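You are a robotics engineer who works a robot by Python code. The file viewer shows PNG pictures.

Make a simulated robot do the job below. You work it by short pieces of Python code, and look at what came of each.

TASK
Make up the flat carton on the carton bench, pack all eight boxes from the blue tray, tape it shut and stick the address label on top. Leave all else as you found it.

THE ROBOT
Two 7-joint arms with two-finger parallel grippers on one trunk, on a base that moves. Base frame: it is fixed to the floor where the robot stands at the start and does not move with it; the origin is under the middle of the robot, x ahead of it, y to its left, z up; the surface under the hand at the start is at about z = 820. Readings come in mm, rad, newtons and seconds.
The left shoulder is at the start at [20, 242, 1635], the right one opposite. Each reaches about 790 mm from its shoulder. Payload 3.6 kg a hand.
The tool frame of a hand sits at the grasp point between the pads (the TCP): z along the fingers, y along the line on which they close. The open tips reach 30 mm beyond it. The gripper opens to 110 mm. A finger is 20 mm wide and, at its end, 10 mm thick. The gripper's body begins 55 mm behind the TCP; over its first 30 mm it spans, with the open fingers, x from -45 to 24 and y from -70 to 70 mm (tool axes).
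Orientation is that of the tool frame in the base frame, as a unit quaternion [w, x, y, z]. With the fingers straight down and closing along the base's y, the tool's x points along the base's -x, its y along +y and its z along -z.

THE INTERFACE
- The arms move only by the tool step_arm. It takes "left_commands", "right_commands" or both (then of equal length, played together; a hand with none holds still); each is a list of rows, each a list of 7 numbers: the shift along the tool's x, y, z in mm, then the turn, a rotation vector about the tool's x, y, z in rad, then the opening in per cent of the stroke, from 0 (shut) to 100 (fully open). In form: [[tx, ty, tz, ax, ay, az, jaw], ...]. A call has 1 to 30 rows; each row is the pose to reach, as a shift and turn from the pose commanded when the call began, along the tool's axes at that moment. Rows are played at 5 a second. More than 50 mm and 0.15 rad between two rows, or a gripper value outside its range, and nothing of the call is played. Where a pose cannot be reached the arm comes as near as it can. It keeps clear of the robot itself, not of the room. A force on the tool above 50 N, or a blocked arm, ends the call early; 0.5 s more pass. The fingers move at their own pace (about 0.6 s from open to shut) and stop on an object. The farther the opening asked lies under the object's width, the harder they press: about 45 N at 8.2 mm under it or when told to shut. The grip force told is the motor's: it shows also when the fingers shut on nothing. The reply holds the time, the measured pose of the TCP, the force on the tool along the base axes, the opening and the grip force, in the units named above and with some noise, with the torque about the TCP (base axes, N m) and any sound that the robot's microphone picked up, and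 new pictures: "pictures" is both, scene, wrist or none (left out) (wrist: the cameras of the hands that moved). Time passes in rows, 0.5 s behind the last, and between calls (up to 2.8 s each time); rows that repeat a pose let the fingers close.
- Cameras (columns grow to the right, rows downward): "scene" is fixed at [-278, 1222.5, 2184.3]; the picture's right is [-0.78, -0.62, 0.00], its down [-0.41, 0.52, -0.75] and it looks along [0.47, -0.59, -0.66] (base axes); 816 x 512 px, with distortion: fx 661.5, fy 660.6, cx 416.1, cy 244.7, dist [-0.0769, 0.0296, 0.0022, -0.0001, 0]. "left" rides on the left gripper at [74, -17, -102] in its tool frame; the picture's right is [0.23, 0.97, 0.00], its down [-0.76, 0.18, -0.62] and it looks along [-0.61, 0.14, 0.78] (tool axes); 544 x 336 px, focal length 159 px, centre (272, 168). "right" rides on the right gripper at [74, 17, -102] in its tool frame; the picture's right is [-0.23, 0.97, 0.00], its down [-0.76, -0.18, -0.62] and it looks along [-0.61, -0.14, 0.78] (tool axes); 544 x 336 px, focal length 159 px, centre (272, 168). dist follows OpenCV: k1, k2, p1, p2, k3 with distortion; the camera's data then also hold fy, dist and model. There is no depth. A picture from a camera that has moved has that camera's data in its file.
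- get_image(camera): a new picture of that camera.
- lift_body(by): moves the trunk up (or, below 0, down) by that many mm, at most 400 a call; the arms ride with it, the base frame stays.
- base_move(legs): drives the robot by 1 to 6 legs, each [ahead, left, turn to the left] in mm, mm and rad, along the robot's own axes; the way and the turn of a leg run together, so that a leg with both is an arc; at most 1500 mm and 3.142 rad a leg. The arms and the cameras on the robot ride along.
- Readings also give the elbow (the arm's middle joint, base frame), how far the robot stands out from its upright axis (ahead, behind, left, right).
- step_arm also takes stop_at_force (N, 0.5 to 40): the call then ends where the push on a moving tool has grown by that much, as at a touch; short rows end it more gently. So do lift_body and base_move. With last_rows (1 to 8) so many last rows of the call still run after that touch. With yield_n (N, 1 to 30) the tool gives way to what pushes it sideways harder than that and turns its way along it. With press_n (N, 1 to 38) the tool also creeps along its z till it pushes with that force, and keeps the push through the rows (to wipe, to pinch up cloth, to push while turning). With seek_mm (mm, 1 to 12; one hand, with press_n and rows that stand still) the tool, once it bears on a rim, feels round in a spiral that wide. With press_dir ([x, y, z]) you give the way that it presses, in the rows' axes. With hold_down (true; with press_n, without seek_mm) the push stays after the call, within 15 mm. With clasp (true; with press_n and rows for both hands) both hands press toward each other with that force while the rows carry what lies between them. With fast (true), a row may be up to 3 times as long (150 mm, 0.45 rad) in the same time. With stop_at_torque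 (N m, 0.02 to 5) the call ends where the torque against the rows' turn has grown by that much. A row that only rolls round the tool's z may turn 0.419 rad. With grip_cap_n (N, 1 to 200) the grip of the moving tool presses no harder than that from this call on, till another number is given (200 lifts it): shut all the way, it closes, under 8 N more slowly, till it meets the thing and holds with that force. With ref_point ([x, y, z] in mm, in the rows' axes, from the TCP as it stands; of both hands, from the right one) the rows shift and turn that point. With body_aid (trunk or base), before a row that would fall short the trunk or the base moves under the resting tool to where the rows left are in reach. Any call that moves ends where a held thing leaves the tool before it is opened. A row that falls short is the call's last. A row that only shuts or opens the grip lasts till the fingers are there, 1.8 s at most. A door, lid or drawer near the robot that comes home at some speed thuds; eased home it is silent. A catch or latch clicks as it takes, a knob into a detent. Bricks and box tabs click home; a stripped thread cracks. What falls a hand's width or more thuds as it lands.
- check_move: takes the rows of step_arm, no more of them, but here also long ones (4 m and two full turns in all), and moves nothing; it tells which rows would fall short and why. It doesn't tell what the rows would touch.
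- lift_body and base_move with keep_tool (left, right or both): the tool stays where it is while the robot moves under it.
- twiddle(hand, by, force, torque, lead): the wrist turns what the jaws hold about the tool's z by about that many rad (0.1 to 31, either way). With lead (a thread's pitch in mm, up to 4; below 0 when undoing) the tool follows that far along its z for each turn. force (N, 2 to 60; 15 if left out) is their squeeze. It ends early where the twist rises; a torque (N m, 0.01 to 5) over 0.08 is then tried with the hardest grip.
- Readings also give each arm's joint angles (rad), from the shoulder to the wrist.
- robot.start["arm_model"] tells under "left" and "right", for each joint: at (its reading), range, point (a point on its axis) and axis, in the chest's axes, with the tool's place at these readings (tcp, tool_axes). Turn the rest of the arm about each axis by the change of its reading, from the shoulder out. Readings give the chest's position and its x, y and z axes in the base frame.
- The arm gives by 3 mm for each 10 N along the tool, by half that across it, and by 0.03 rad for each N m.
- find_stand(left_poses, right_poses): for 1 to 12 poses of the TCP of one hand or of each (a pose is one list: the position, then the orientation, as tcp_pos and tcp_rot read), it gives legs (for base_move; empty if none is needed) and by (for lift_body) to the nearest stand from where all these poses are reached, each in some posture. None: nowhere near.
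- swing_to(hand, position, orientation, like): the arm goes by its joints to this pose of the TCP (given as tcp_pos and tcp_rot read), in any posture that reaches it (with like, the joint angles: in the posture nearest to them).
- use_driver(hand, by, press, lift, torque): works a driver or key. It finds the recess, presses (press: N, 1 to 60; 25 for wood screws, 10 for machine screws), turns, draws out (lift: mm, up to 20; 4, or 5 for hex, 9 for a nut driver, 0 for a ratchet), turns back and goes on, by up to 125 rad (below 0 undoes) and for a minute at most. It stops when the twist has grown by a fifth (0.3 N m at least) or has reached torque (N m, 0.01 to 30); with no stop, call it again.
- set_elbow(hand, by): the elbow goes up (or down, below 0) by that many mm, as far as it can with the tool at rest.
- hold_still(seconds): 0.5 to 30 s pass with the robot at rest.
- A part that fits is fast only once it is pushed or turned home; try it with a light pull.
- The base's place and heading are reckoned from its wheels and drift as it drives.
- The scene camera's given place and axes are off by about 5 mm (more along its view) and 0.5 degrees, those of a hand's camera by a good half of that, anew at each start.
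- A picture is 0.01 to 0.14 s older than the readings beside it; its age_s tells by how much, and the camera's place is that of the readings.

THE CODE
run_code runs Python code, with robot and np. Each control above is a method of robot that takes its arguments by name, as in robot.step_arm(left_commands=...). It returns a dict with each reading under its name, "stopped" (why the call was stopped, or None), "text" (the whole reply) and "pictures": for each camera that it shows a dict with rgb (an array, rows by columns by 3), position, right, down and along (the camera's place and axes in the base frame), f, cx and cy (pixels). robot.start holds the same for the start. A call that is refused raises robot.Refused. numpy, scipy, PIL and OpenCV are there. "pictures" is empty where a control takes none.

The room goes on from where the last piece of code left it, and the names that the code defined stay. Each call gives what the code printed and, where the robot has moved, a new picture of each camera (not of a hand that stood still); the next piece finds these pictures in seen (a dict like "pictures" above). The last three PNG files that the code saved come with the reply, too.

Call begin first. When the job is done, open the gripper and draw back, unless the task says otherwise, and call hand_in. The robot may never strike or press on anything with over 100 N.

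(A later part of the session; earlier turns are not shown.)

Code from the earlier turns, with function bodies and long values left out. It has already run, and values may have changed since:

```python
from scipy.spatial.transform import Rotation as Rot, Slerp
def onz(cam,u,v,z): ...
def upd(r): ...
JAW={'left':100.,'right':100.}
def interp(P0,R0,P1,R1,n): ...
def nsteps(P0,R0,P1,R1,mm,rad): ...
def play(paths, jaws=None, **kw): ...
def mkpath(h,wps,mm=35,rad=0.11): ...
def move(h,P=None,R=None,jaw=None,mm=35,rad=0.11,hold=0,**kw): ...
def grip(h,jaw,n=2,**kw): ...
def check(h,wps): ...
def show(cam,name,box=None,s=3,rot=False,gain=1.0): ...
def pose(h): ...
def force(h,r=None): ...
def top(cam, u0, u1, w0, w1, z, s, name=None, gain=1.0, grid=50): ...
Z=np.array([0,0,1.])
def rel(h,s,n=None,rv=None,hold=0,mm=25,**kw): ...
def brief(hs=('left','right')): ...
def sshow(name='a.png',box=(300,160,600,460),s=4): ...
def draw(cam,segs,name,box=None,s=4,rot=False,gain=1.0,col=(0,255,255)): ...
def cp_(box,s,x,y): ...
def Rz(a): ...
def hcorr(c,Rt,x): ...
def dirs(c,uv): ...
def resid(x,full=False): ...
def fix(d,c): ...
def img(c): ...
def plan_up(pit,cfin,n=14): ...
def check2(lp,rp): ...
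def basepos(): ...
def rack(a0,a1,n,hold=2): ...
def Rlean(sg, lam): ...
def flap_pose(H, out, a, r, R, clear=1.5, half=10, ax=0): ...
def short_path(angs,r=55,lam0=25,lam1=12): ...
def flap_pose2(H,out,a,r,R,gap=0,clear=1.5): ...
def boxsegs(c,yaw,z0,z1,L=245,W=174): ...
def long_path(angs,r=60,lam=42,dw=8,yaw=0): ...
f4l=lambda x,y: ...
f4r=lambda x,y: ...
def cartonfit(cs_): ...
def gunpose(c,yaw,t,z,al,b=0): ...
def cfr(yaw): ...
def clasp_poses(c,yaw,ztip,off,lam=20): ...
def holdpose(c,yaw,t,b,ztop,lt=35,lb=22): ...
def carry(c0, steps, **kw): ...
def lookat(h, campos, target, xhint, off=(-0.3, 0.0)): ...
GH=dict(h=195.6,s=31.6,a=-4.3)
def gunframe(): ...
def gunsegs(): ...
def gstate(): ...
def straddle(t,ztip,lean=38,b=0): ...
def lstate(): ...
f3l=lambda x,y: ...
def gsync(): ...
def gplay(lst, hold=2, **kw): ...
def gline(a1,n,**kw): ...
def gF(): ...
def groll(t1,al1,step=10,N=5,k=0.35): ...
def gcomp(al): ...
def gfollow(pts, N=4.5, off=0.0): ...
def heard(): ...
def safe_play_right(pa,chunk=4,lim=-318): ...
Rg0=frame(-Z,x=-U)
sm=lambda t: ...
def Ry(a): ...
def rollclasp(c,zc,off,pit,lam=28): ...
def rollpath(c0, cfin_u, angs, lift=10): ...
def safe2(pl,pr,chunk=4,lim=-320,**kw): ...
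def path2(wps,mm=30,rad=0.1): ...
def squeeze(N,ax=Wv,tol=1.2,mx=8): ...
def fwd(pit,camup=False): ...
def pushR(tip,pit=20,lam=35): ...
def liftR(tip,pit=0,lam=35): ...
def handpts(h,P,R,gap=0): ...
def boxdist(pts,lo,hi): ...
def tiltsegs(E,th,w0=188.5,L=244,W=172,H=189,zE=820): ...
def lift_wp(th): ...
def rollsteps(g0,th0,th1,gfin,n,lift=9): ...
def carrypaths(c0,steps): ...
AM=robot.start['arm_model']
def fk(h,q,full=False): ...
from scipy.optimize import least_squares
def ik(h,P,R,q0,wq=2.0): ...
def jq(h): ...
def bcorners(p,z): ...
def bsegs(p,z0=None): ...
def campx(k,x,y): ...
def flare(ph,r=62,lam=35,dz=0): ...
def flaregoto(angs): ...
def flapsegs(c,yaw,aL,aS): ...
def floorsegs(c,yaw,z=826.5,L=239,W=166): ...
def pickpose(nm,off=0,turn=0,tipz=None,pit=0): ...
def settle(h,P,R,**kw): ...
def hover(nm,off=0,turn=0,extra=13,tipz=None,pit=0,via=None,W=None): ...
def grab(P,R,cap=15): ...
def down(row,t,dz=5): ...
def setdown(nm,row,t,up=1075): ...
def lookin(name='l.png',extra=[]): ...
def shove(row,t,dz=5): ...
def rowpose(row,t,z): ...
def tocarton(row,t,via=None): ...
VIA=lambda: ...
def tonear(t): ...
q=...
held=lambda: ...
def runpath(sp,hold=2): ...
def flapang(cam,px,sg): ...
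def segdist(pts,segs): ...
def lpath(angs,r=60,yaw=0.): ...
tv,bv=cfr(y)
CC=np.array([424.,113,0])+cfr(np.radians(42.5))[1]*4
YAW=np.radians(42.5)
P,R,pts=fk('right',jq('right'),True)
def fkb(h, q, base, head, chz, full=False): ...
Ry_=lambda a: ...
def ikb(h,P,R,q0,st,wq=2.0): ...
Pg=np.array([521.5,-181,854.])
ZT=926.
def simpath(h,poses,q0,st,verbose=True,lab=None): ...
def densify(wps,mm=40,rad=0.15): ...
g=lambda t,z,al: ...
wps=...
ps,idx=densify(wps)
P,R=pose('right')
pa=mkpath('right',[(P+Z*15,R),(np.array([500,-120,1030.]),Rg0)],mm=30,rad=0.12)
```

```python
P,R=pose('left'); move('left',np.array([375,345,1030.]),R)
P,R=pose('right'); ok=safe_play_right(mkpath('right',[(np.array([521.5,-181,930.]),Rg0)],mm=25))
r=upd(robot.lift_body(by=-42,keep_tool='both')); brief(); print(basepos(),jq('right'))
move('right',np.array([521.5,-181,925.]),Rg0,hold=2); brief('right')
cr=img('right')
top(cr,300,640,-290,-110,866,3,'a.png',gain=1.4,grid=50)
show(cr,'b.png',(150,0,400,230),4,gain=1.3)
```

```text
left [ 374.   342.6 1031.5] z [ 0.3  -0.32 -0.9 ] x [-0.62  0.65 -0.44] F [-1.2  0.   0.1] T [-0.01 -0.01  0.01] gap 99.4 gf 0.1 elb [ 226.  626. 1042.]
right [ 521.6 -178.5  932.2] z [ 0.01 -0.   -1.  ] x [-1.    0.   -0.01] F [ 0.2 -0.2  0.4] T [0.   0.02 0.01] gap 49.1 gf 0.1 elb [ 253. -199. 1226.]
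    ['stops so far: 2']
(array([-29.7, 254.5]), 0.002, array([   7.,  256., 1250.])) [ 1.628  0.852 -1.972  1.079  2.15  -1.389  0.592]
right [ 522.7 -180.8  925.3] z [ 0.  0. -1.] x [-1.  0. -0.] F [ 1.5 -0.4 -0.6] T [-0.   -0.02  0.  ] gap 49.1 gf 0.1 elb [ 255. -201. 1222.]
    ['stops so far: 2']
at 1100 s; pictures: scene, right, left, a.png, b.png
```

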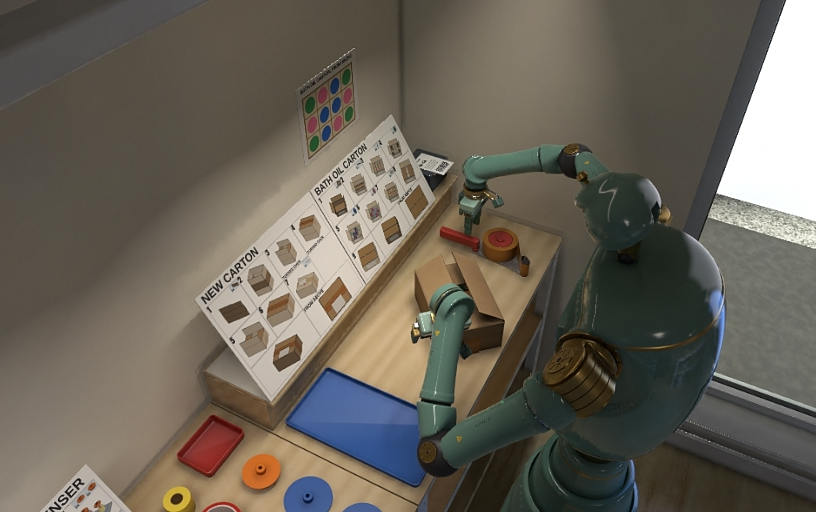

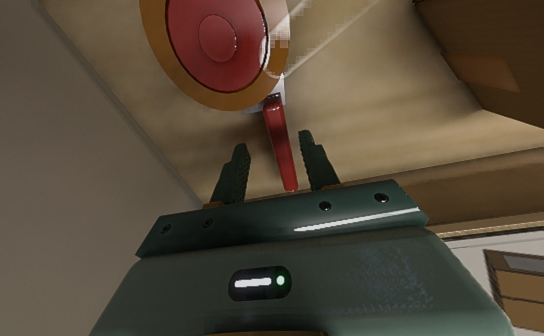

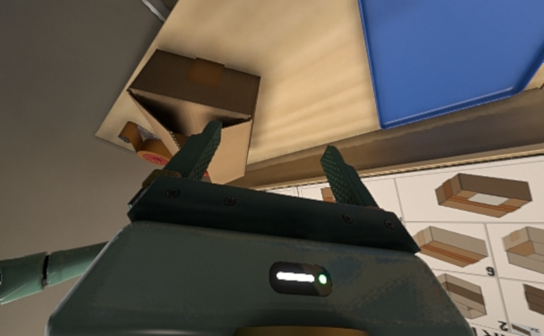

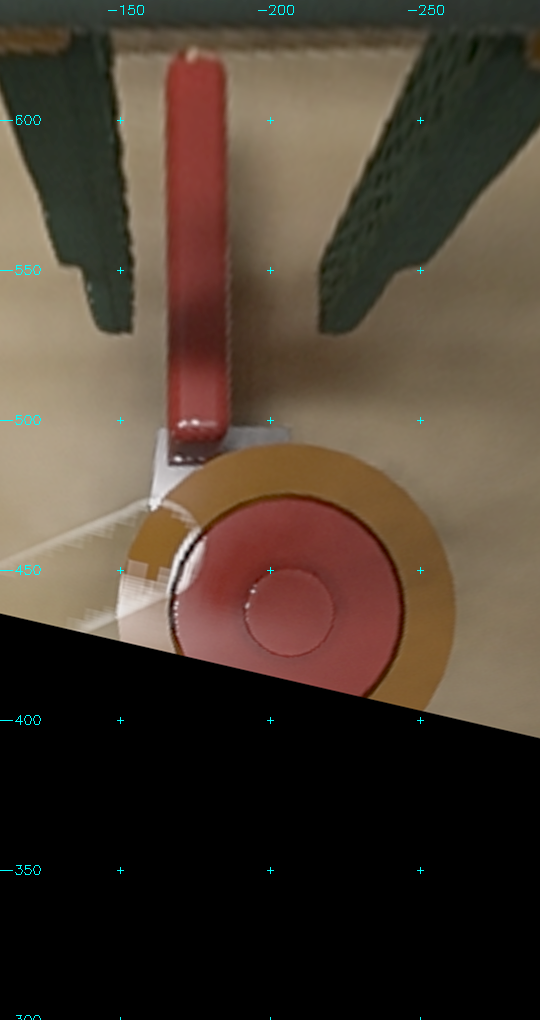

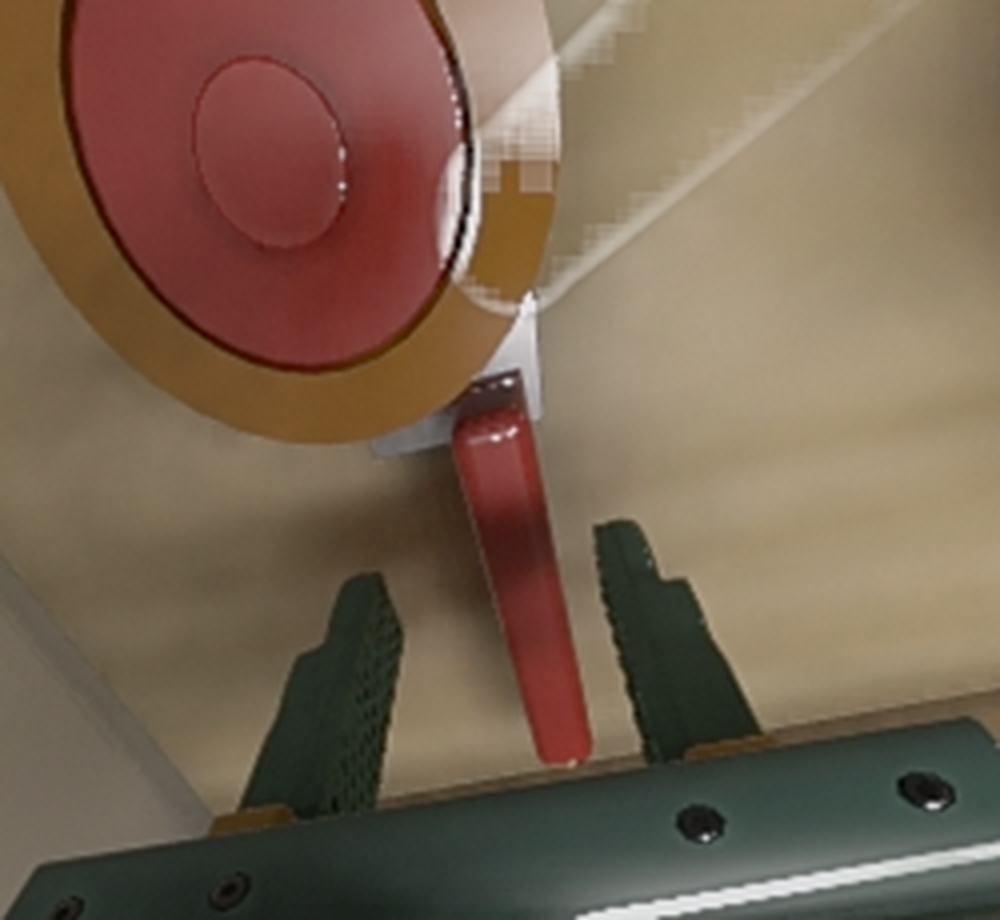

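```python
Pg=np.array([528,-177.3,854.])
move('right',Pg+Z*45,Rg0,mm=15)
r=move('right',Pg,Rg0,mm=10,hold=2,stop_at_force=6); brief('right')
if not r['stopped']:
    r=grip('right',0,n=6,grip_cap_n=200); brief('right')
    cr=img('right'); draw(cr,gunsegs(),'a.png',(100,0,420,230),3,gain=1.3)
    c=img('scene'); draw(c,gunsegs(),'b.png',(430,190,550,290),8)
```

```text
right [ 529.5 -180.2  855. ] z [ 0. -0. -1.] x [-1.  0. -0.] F [ 0.5  0.  -0.2] T [ 0.02 -0.01  0.  ] gap 49.1 gf 0.0 elb [ 270. -171. 1175.]
    ['stops so far: 2']
right [ 530.  -180.5  854.5] z [ 0. -0. -1.] x [-1.  0. -0.] F [-0.5  0.7  0.4] T [ 0.   -0.15  0.  ] gap 21.8 gf 44.6 elb [ 271. -169. 1174.]
    ['stops so far: 2']
at 1105 s; pictures: scene, right, a.png, b.png
```

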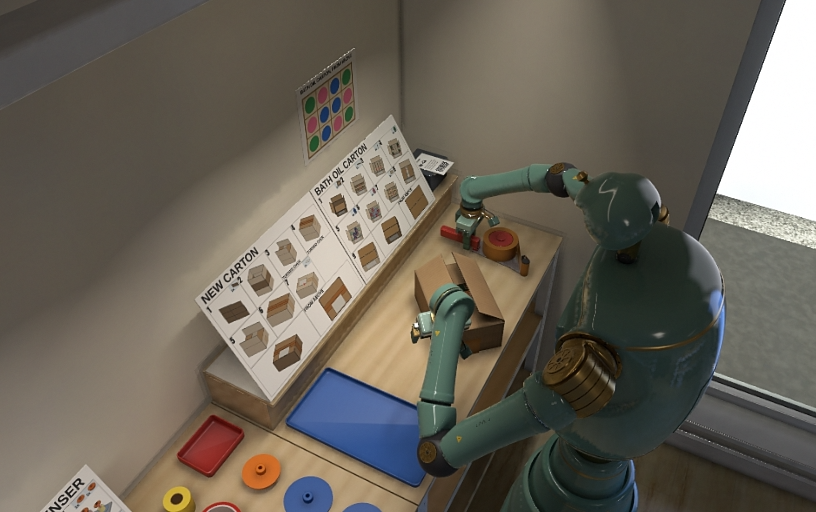

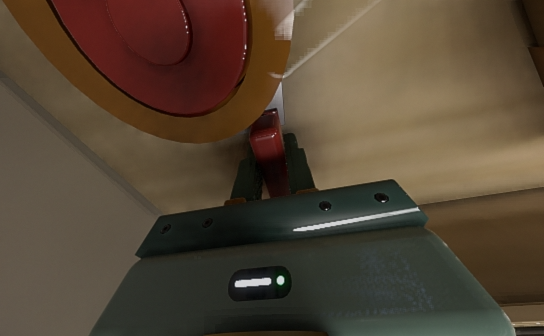

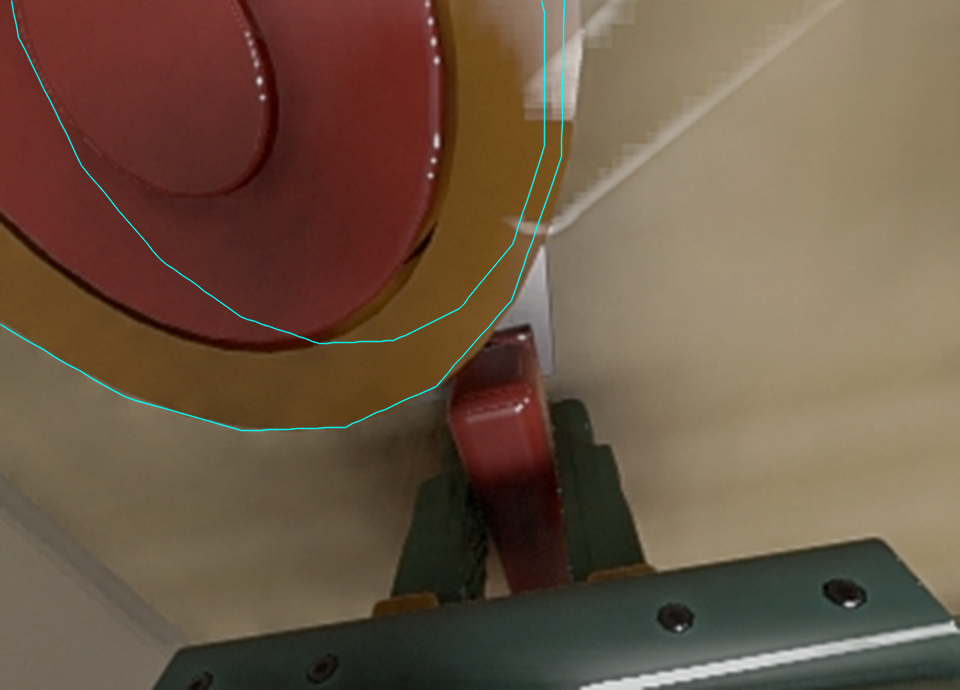

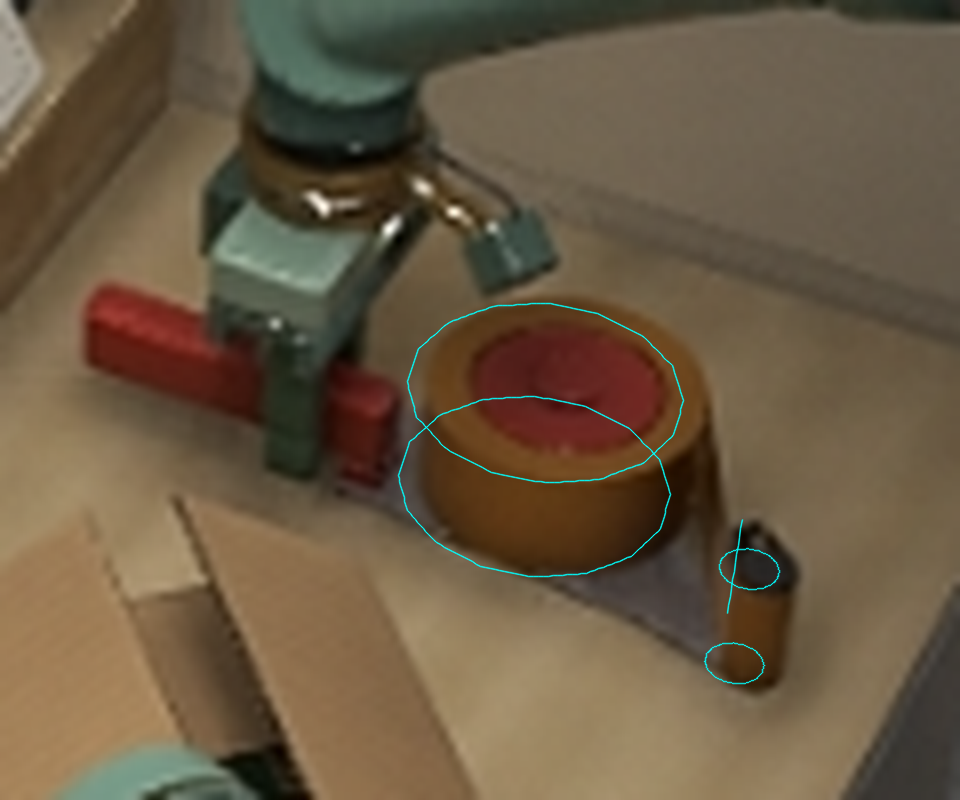

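```python
PGUN=pose('right')[0].copy(); RGUN=pose('right')[1].copy(); BGUN=basepos(); print(PGUN,BGUN)
gunref=c['rgb'].copy()
JAW['right']=0
ok=safe_play_right(mkpath('right',[(PGUN+Z*15,Rg0)],mm=5)); brief('right')
wps=[(PGUN+np.array([0,10,120]),Rg0),(PGUN+np.array([0,25,190]),Rg0),g(-175,ZT+80,103)]
pa=mkpath('right',wps,mm=25,rad=0.08)
# clearance of the gun from the carton and the ledge on the way
def gunpts(P,R):
    hv=-R[:,0]; av=R[:,2]; sv=np.cross(av,hv); o=P-hv*GH['h']-sv*GH['s']-av*GH['a']; pts=[]
    for (ch,cs_,r) in ((0,0,12),(104.5,56.5,53)):
        for a in (-30,30):
            pts+=[o+hv*(ch+r*np.cos(q))+sv*(cs_+r*np.sin(q))+av*a for q in np.linspace(0,2*np.pi,13)]
    for h_ in (160,220,290):
        for s_ in (20,43):
            for a in (-20,20): pts.append(o+hv*h_+sv*s_+av*a)
    return np.array(pts)
def cartdist(pts,ztop=980):
    tv,bv=cfr(YAW); d=pts-CC; return boxdist(np.stack([d@tv,d@bv,pts[:,2]],1),[-123,-87,820],[123,87,ztop])
def carddist(pts):
    n=np.array([-np.cos(np.radians(30)),0,np.sin(np.radians(30))]); hi=pts[pts[:,2]>935]; lo=pts[pts[:,2]<=935]
    a=((hi-np.array([640,0,950]))@n).min() if len(hi) else 999
    b=(660-lo[:,0]).min() if len(lo) else 999
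    return min(a,b)
for P,R in pa[::2]+[pa[-1]]:
    p=np.vstack([gunpts(P,R),handpts('right',P,R,22)]); print(P.round(0),'carton %.0f card %.0f wmin %.0f'%(cartdist(p),carddist(p),p[:,1].min()))
print(check('right',pa[::3]+[pa[-1]]))
```

```text
[ 529.987 -180.477  854.5  ] (array([-29.7, 254.5]), 0.002, array([   7.,  256., 1250.]))
right [ 528.8 -181.   870.8] z [ 0.01 -0.   -1.  ] x [-1.   -0.01 -0.01] F [ 0.4 -0.2 -3.8] T [ 0.08 -0.38  0.  ] gap 21.8 gf 44.7 elb [ 267. -177. 1186.]
    ['stops so far: 2']
[ 529. -179.  892.] carton 95 card 38 wmin -257
[ 530. -175.  933.] carton 93 card 15 wmin -253
[ 530. -170.  974.] carton 103 card 15 wmin -248
[ 530. -160. 1021.] carton 99 card 38 wmin -238
[ 533. -151. 1051.] carton 96 card 52 wmin -232
[ 539. -143. 1065.] carton 90 card 59 wmin -228
[ 545. -136. 1079.] carton 87 card 67 wmin -226
[ 551. -128. 1093.] carton 81 card 76 wmin -235
[ 557. -120. 1107.] carton 60 card 88 wmin -243
[ 563. -112. 1121.] carton 38 card 100 wmin -250
[ 569. -104. 1135.] carton 21 card 101 wmin -256
[ 575.  -96. 1149.] carton 25 card 87 wmin -261
[ 581.  -88. 1163.] carton 31 card 73 wmin -263
[ 587.  -80. 1177.] carton 37 card 61 wmin -264
[ 593.  -72. 1191.] carton 46 card 49 wmin -261
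[ 593.  -72. 1191.] carton 46 card 49 wmin -261
every row is in reach
at 1106 s; pictures: scene, right
```

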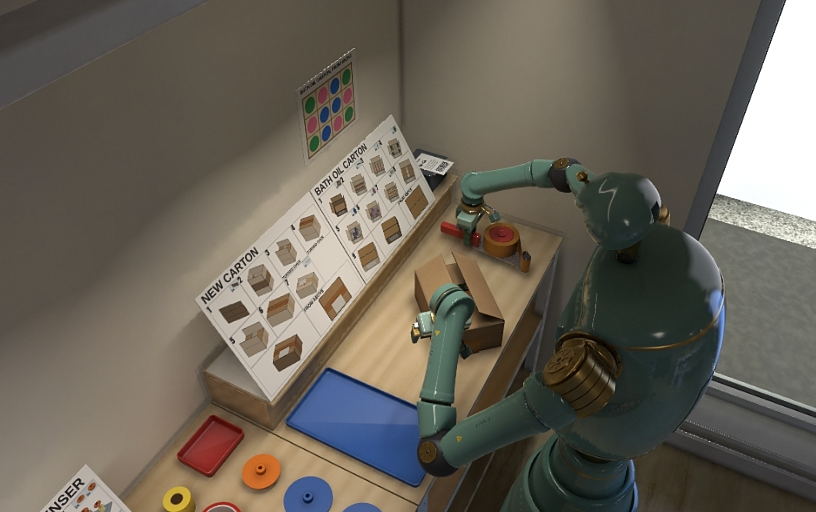

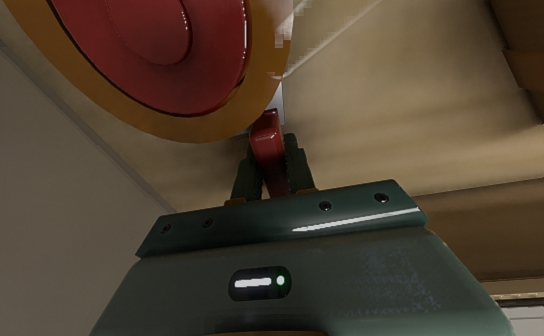

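```python
wps=[(PGUN+np.array([-15,5,50]),Rg0),(PGUN+np.array([-15,10,120]),Rg0),(PGUN+np.array([-5,25,195]),Rg0),g(-175,ZT+90,103)]
pa=mkpath('right',wps,mm=25,rad=0.08)
ok=safe_play_right(pa,chunk=4); brief('right'); print(jq('right')); gstate()
c=img('scene'); draw(c,gunsegs(),'b.png',(390,130,550,290),6)
```

```text
right [ 591.2  -71.8 1200. ] z [0.74 0.67 0.  ] x [-0.15  0.17 -0.97] F [-1.1 -0.7 -4. ] T [-0.01  0.   -0.05] gap 21.8 gf 44.8 elb [ 169. -257. 1167.]
    ['stops so far: 2']
[ 1.035  1.103 -0.827  1.517  2.714 -0.539 -0.892]
roller t -174.1 b -0.5 z 1015.2 alpha 103.0 | F t 0.3 b -1.3 z -0.1 | Tb -0.01 gap 21.8 elbR [ 169. -257. 1167.]
at 1117 s; pictures: scene, right, b.png
```

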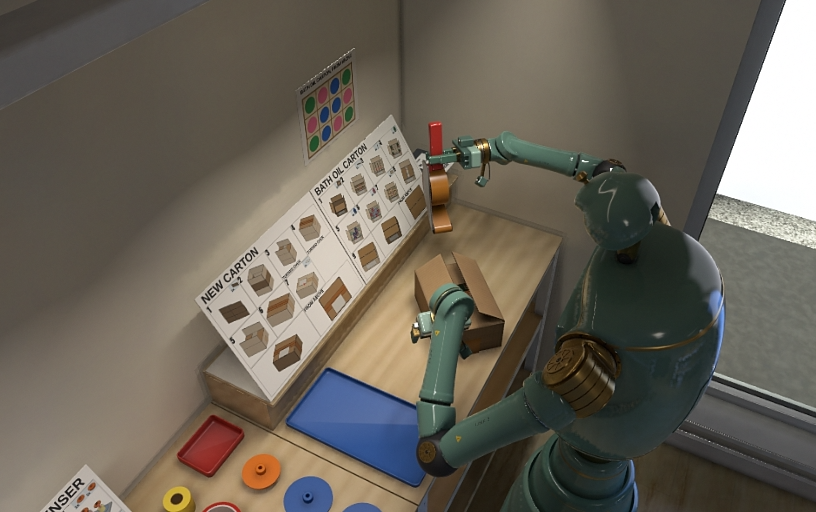

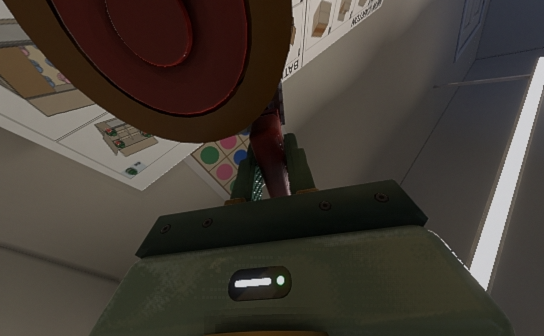

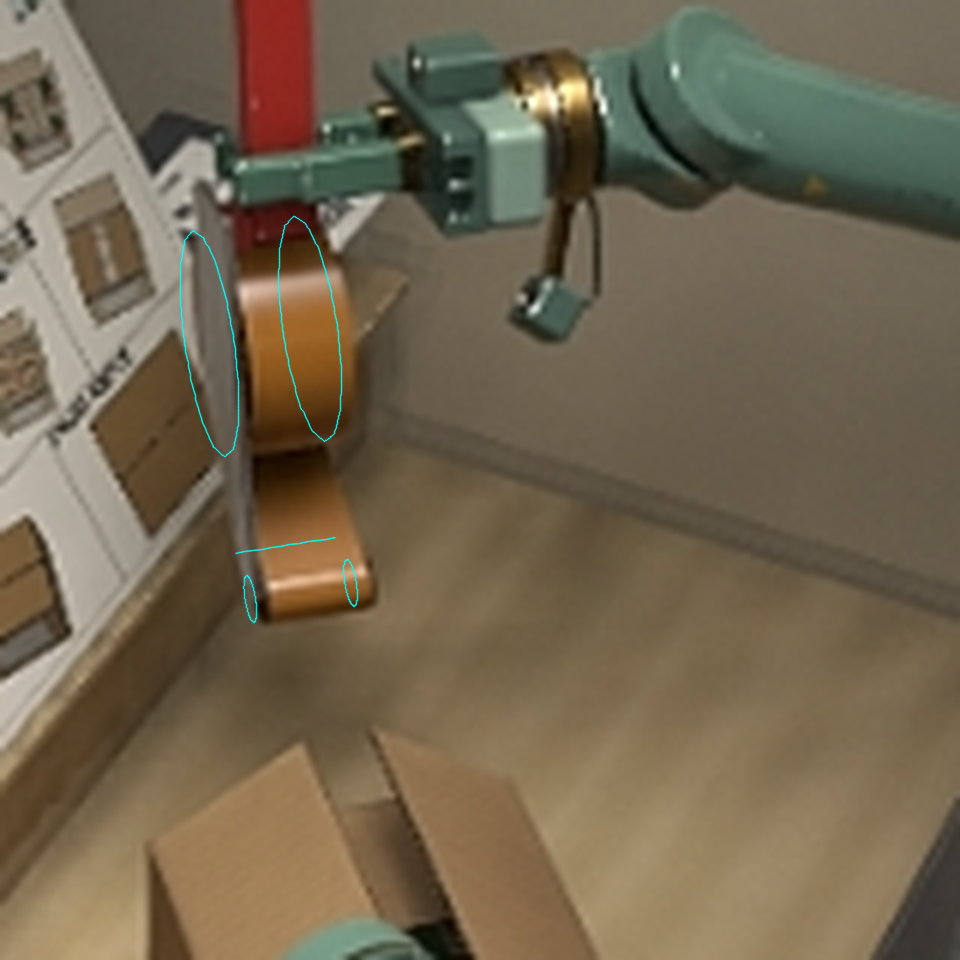

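```python
JAW['left']=58
P,R=straddle(150,1030)
pa=mkpath('left',[(P,R)],mm=25); print(check('left',[(P,R),straddle(65,1000),straddle(65,926)]))
play({'left':pa+[pa[-1]]*2}); lstate()
cl=img('left')
draw(cl,boxsegs(CC,YAW,823,922)+flapsegs(CC,YAW,(53,53),(89,89))[:8],'a.png',(160,0,380,190),4.5,gain=1.5)
show(cl,'b.png',(160,0,380,190),4.5,gain=1.5)
```

```text
every row is in reach
L edge t 150.8 b 2.4 z 1031.3 | F t -0.1 b -0.4 z -0.6 gap 64.4 elbL [ 239.  540. 1020.]
at 1119 s; pictures: scene, left, a.png, b.png
```

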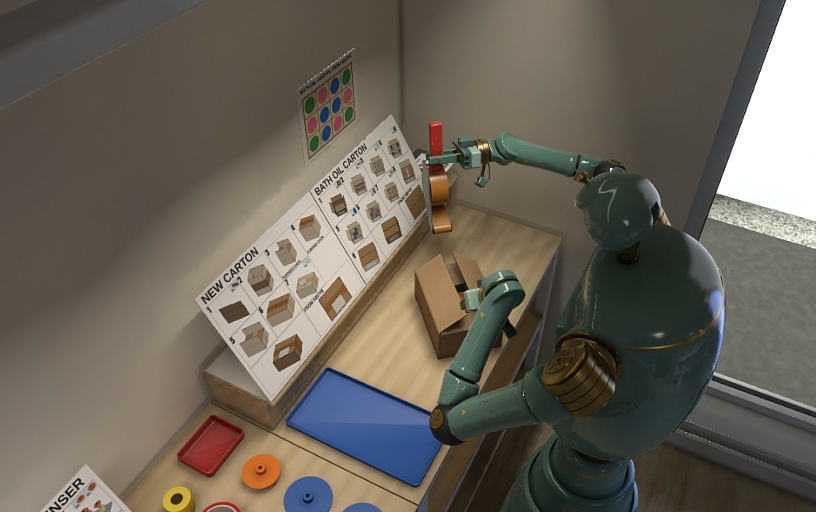

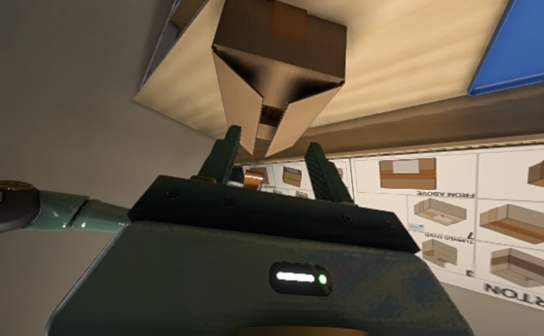

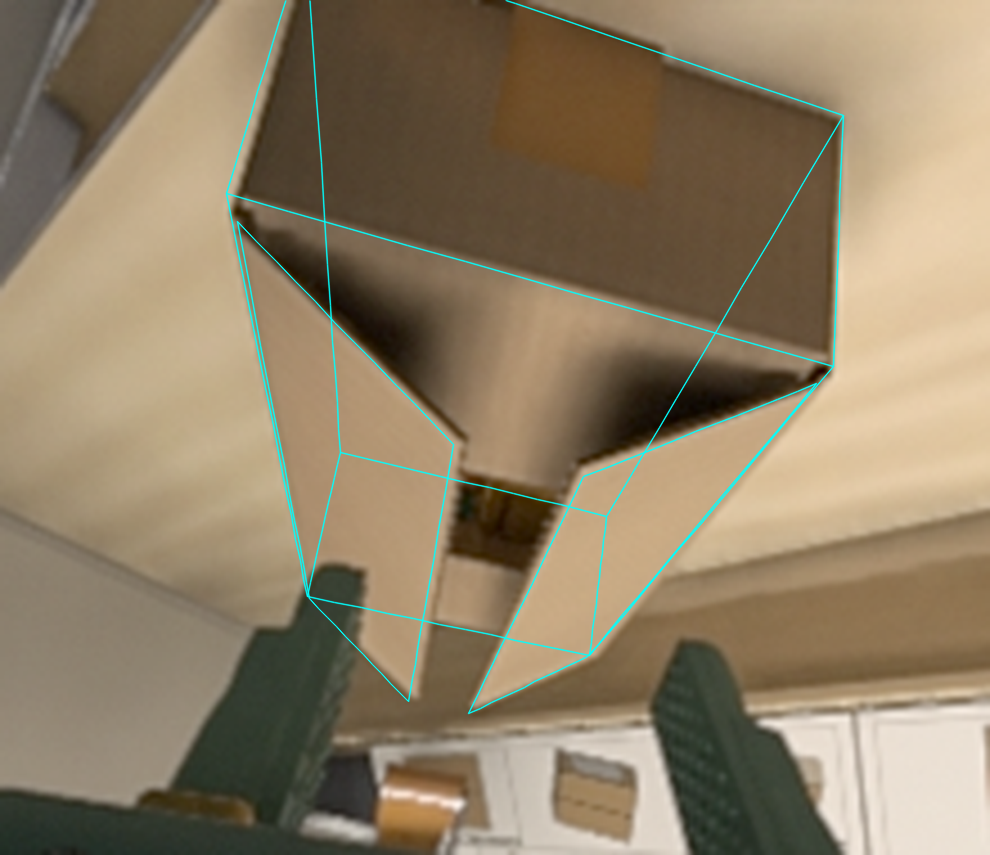

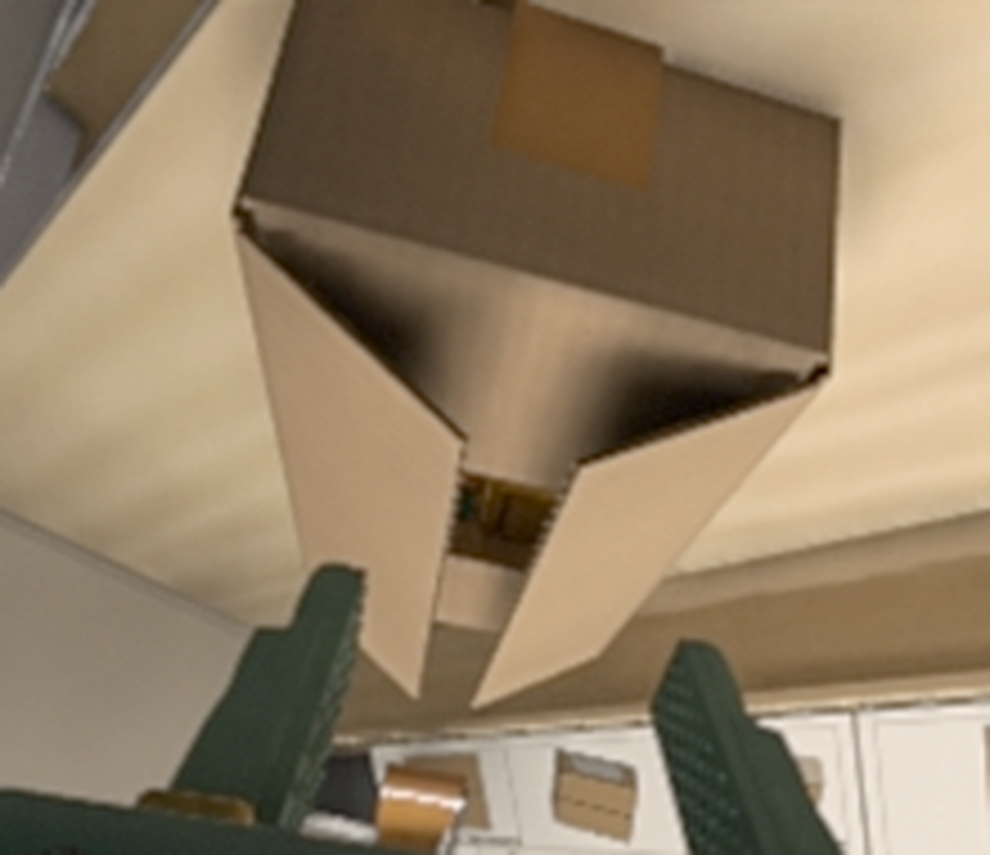

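```python
draw(cl,gunsegs(),'a.png',(215,140,295,200),12,gain=1.5)
wps=[g(-165,ZT+40,103),g(-160,ZT-46,103),g(-131,ZT-46,103),g(-131,ZT,103),g(-115,ZT+11,100),g(-50,ZT+11,90),g(15,ZT+11,80)]
print(check('right',wps))
for P,R in wps:
    p=np.vstack([gunpts(P,R),handpts('right',P,R,22)]); print(P.round(0),'card %.0f zmin %.0f'%(carddist(p),p[:,2].min()))
```

```text
every row is in reach
[ 586.  -64. 1151.] card 35 zmin 954
[ 583.  -61. 1065.] card -1 zmin 868
[ 563.  -39. 1065.] card 16 zmin 868
[ 563.  -39. 1111.] card 35 zmin 914
[ 546.  -20. 1126.] card 54 zmin 925
[ 479.   53. 1134.] card 109 zmin 925
[ 412.  126. 1136.] card 162 zmin 925
at 1119 s; pictures: scene, a.png
```

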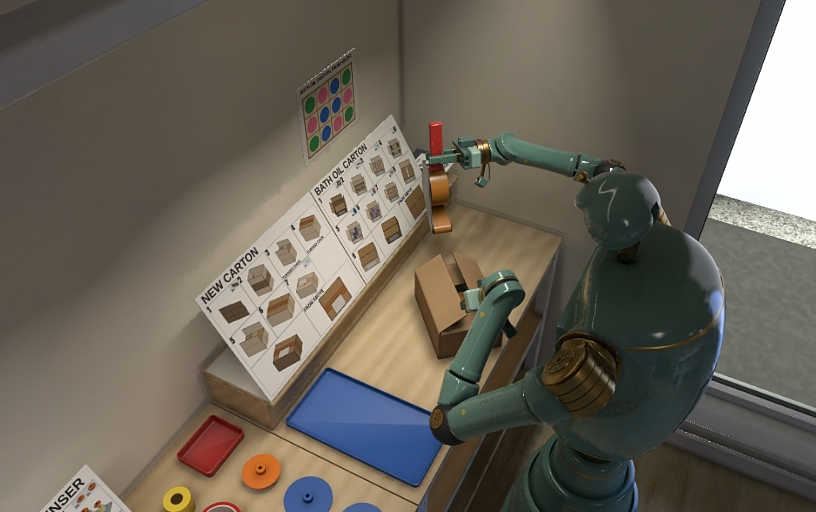

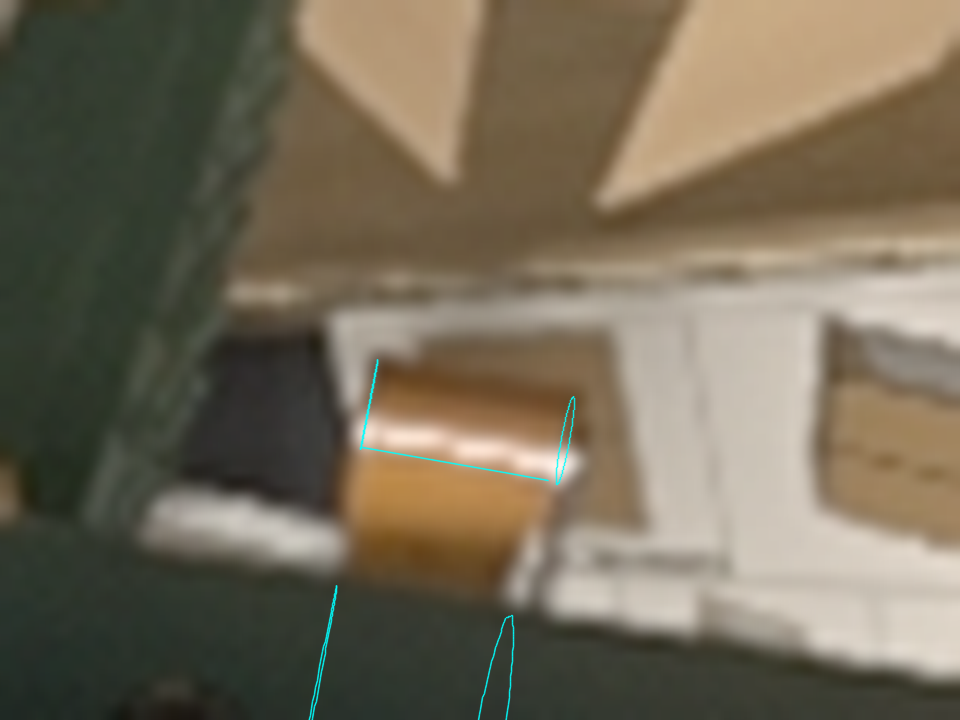

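```python
P,R=straddle(65,990); move('left',P,R,mm=25); lstate()
for z in (965,950,938,932):
    P,R=straddle(65,z); r=move('left',P,R,mm=5,hold=2); lstate()
    if r['stopped'] or force('left')[2]>14: break
cl=img('left'); show(cl,'a.png',(140,0,420,200),3.5,gain=1.3)
c=sshow('b.png',(390,230,530,370),6)
```

```text
L edge t 64.2 b 0.6 z 991.6 | F t 0.2 b -0.5 z 0.1 gap 64.4 elbL [ 241.  497. 1017.]
L edge t 64.0 b -0.7 z 965.1 | F t 0.5 b -0.6 z -0.7 gap 64.4 elbL [ 232.  505. 1009.]
L edge t 64.0 b -3.2 z 950.4 | F t -0.3 b -0.1 z 2.8 gap 64.6 elbL [ 223.  507. 1007.]
L edge t 68.1 b 0.7 z 939.0 | F t -1.9 b -0.9 z 6.8 gap 64.0 elbL [ 221.  511. 1001.]
L edge t 65.0 b 0.5 z 932.1 | F t 3.1 b -0.2 z 8.4 gap 63.9 elbL [217. 516. 997.]
at 1125 s; pictures: scene, left, a.png, b.png
```

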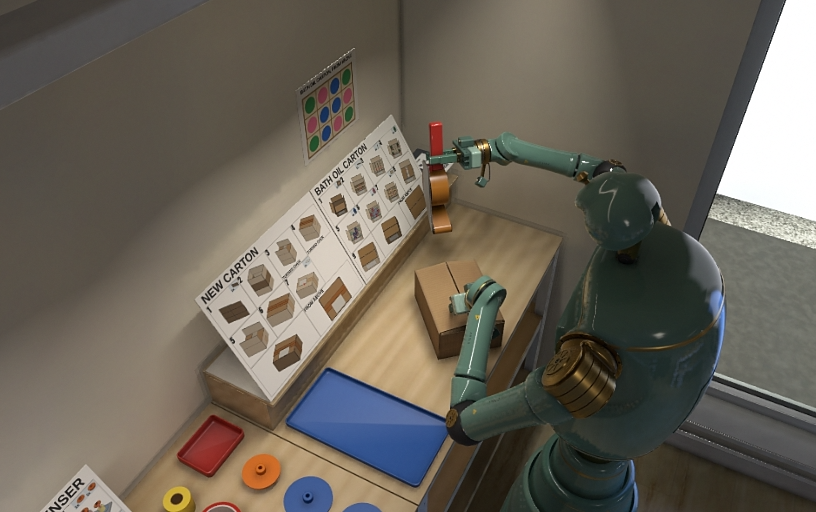

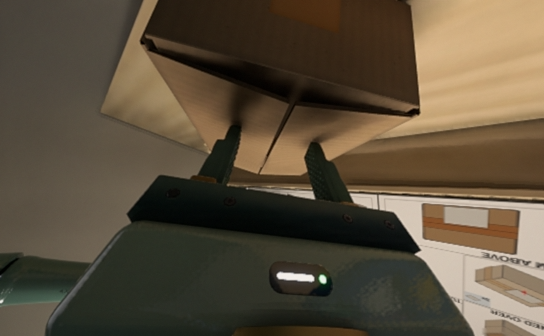

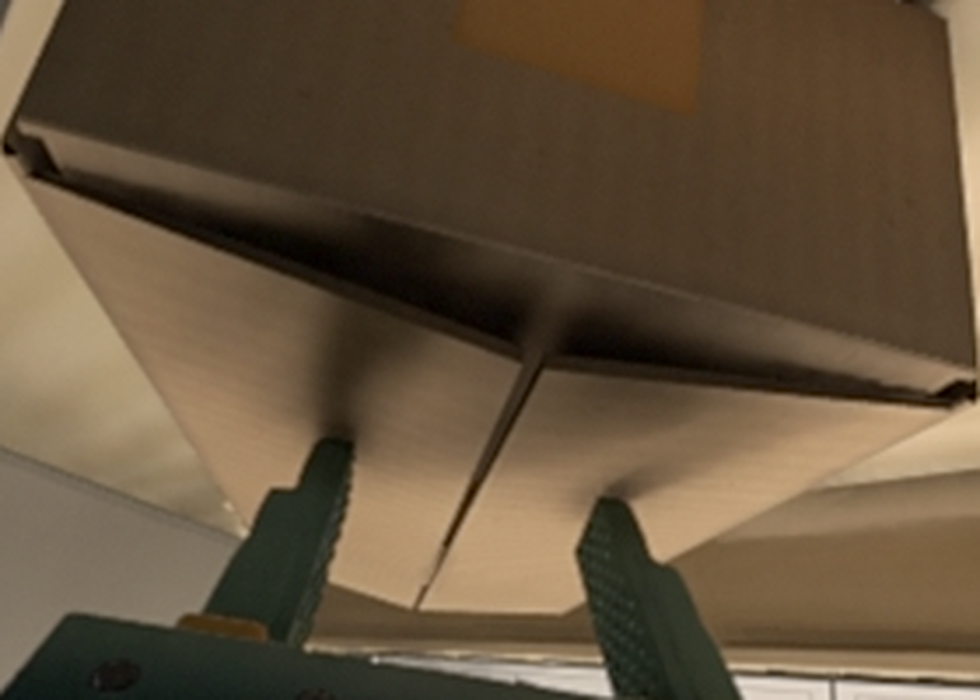

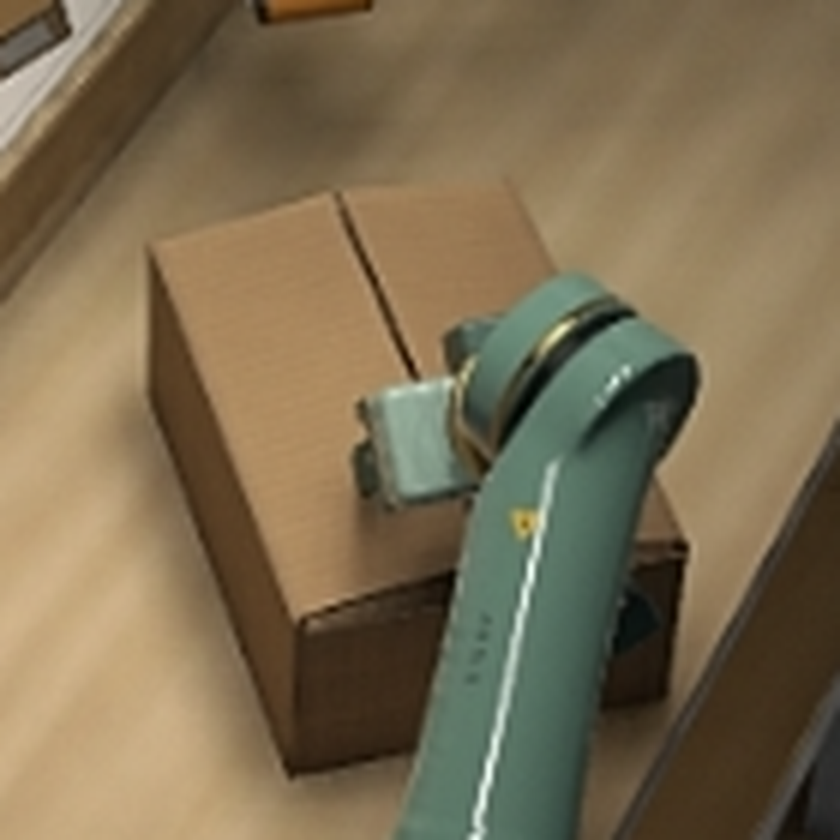

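```python
for k in range(6):
    r=rel('left',-Z*1.8+(tv*0.8 if k==0 else 0),n=1,hold=3); lstate()
    if force('left')[2]>14: break
cl=img('left'); show(cl,'a.png',(140,0,420,200),3.5,gain=1.3)
c=sshow('b.png',(390,230,530,370),6)
```

```text
L edge t 65.0 b 0.9 z 931.6 | F t 2.0 b 0.1 z 8.5 gap 63.8 elbL [220. 513. 999.]
L edge t 65.1 b 0.2 z 929.7 | F t 1.5 b -0.1 z 8.0 gap 64.0 elbL [217. 514. 997.]
L edge t 65.8 b 1.6 z 928.5 | F t 1.5 b -1.1 z 9.1 gap 64.4 elbL [216. 512. 998.]
L edge t 64.9 b -0.3 z 926.2 | F t 2.0 b 0.2 z 9.3 gap 63.8 elbL [215. 516. 996.]
L edge t 65.8 b 1.6 z 924.6 | F t 2.0 b 0.7 z 9.0 gap 63.7 elbL [214. 515. 998.]
L edge t 65.8 b 1.6 z 924.3 | F t 3.6 b 1.0 z 12.7 gap 64.1 elbL [214. 515. 998.]
at 1131 s; pictures: scene, left, a.png, b.png
```

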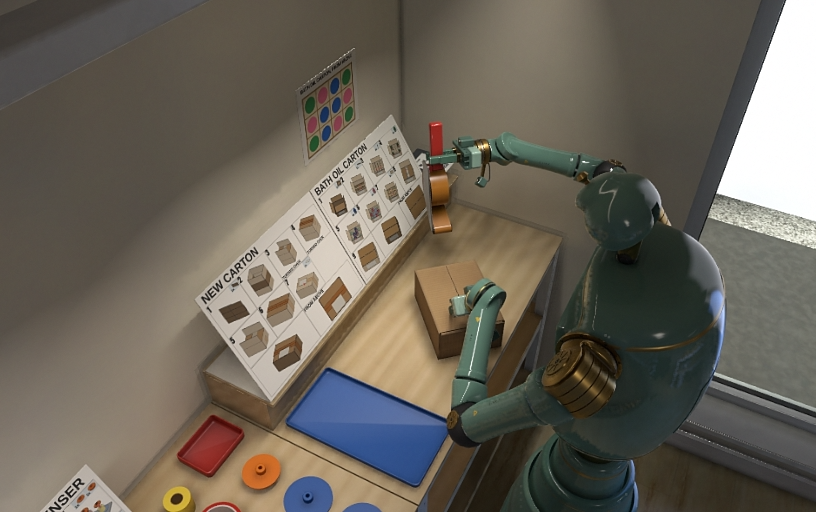

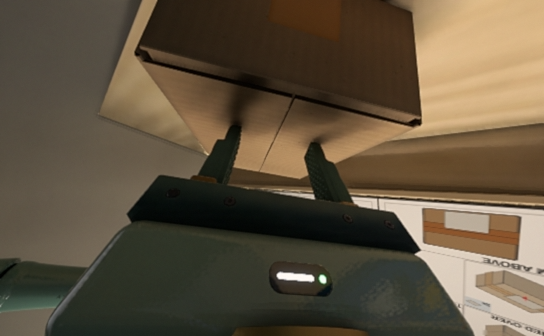

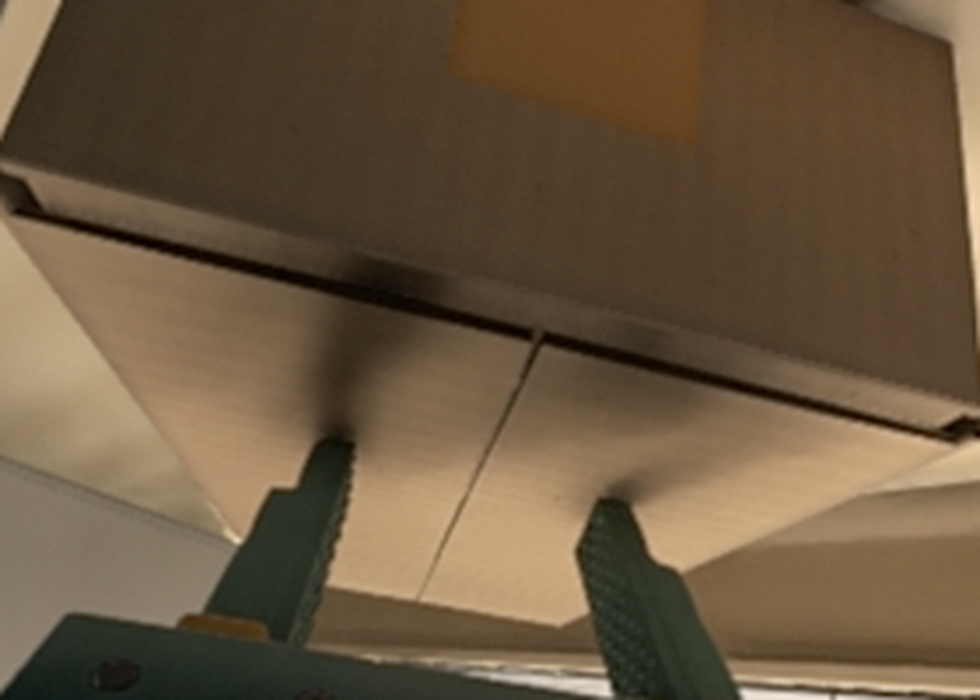

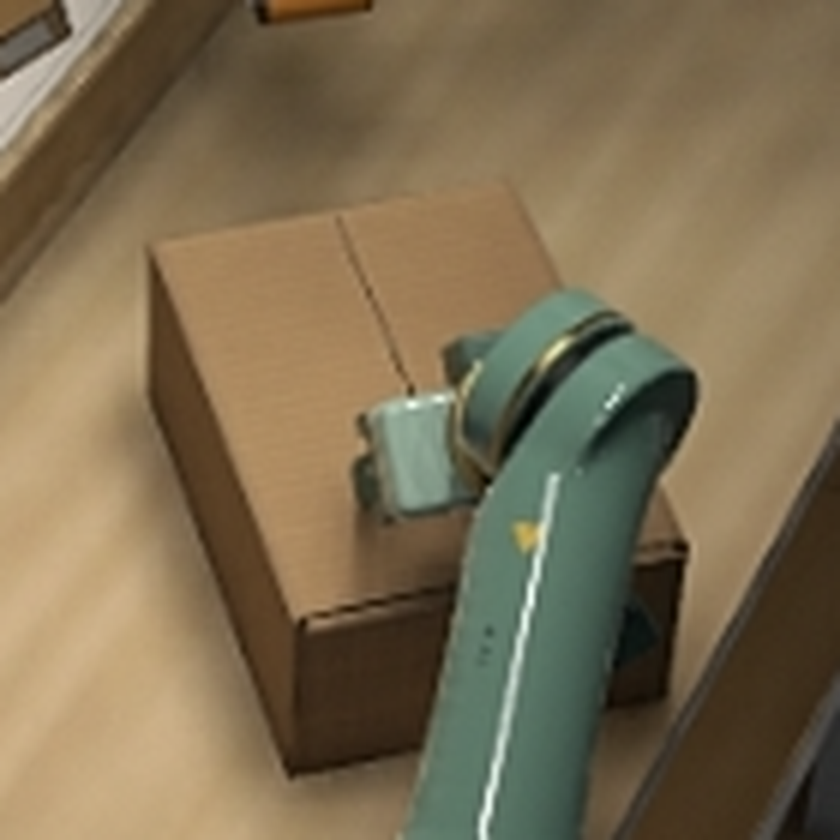

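```python
box=(140,0,420,200); tv,bv=cfr(YAW)
for nm,(x,y) in dict(seam_near=(540,343),seam_far=(419,598),far_right=(561,624),near_right=(955,441),near_left=(12,213)).items():
    d=onz(cl,*cp_(box,3.5,x,y),927)-CC; print(nm,'t %.1f b %.1f'%(d@tv,d@bv))
box=(390,230,530,370)
for nm,(x,y) in dict(seam_far=(339,214),seam_mid=(412,390),far_b=(150,247),far_mb=(506,180),near_b=(300,622),near_mb=(688,545)).items():
    d=onz(c,*cp_(box,6,x,y),927)-CC; print('scene',nm,'t %.1f b %.1f'%(d@tv,d@bv))
wps=[g(-150,ZT+40,103),g(-147,ZT-10,103)]
ok=safe_play_right(mkpath('right',wps,mm=15)); gstate()
r=move('right',*g(-145,ZT-49,103),mm=6,hold=2); gstate(); lstate(); print(jq('right'))
c=img('scene'); draw(c,gunsegs()+boxsegs(CC,YAW,823,926),'b.png',(390,190,530,330),6)
```

```text
seam_near t 121.2 b -0.6
seam_far t -92.8 b 1.5
far_right t -94.2 b 81.9
near_right t 123.1 b 77.2
near_left t 120.4 b -80.3
scene seam_far t -114.8 b -4.4
scene seam_mid t 2.5 b -2.9
scene far_b t -115.3 b 86.2
scene far_mb t -117.6 b -87.0
scene near_b t 119.8 b 83.0
scene near_mb t 120.1 b -89.2
roller t -146.4 b -1.5 z 917.0 alpha 103.3 | F t -0.4 b 0.5 z -0.5 | Tb 0.00 gap 21.8 elbR [ 148. -217. 1077.]
roller t -145.2 b -0.5 z 877.8 alpha 102.8 | F t -0.1 b 0.2 z -0.4 | Tb 0.00 gap 21.8 elbR [ 145. -206. 1055.]
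L edge t 65.7 b 1.5 z 924.3 | F t 3.1 b 0.7 z 11.9 gap 63.9 elbL [214. 515. 998.]
[ 0.527  0.815 -0.365  1.475  2.466 -0.658 -0.998]
at 1136 s; pictures: scene, right, b.png
```

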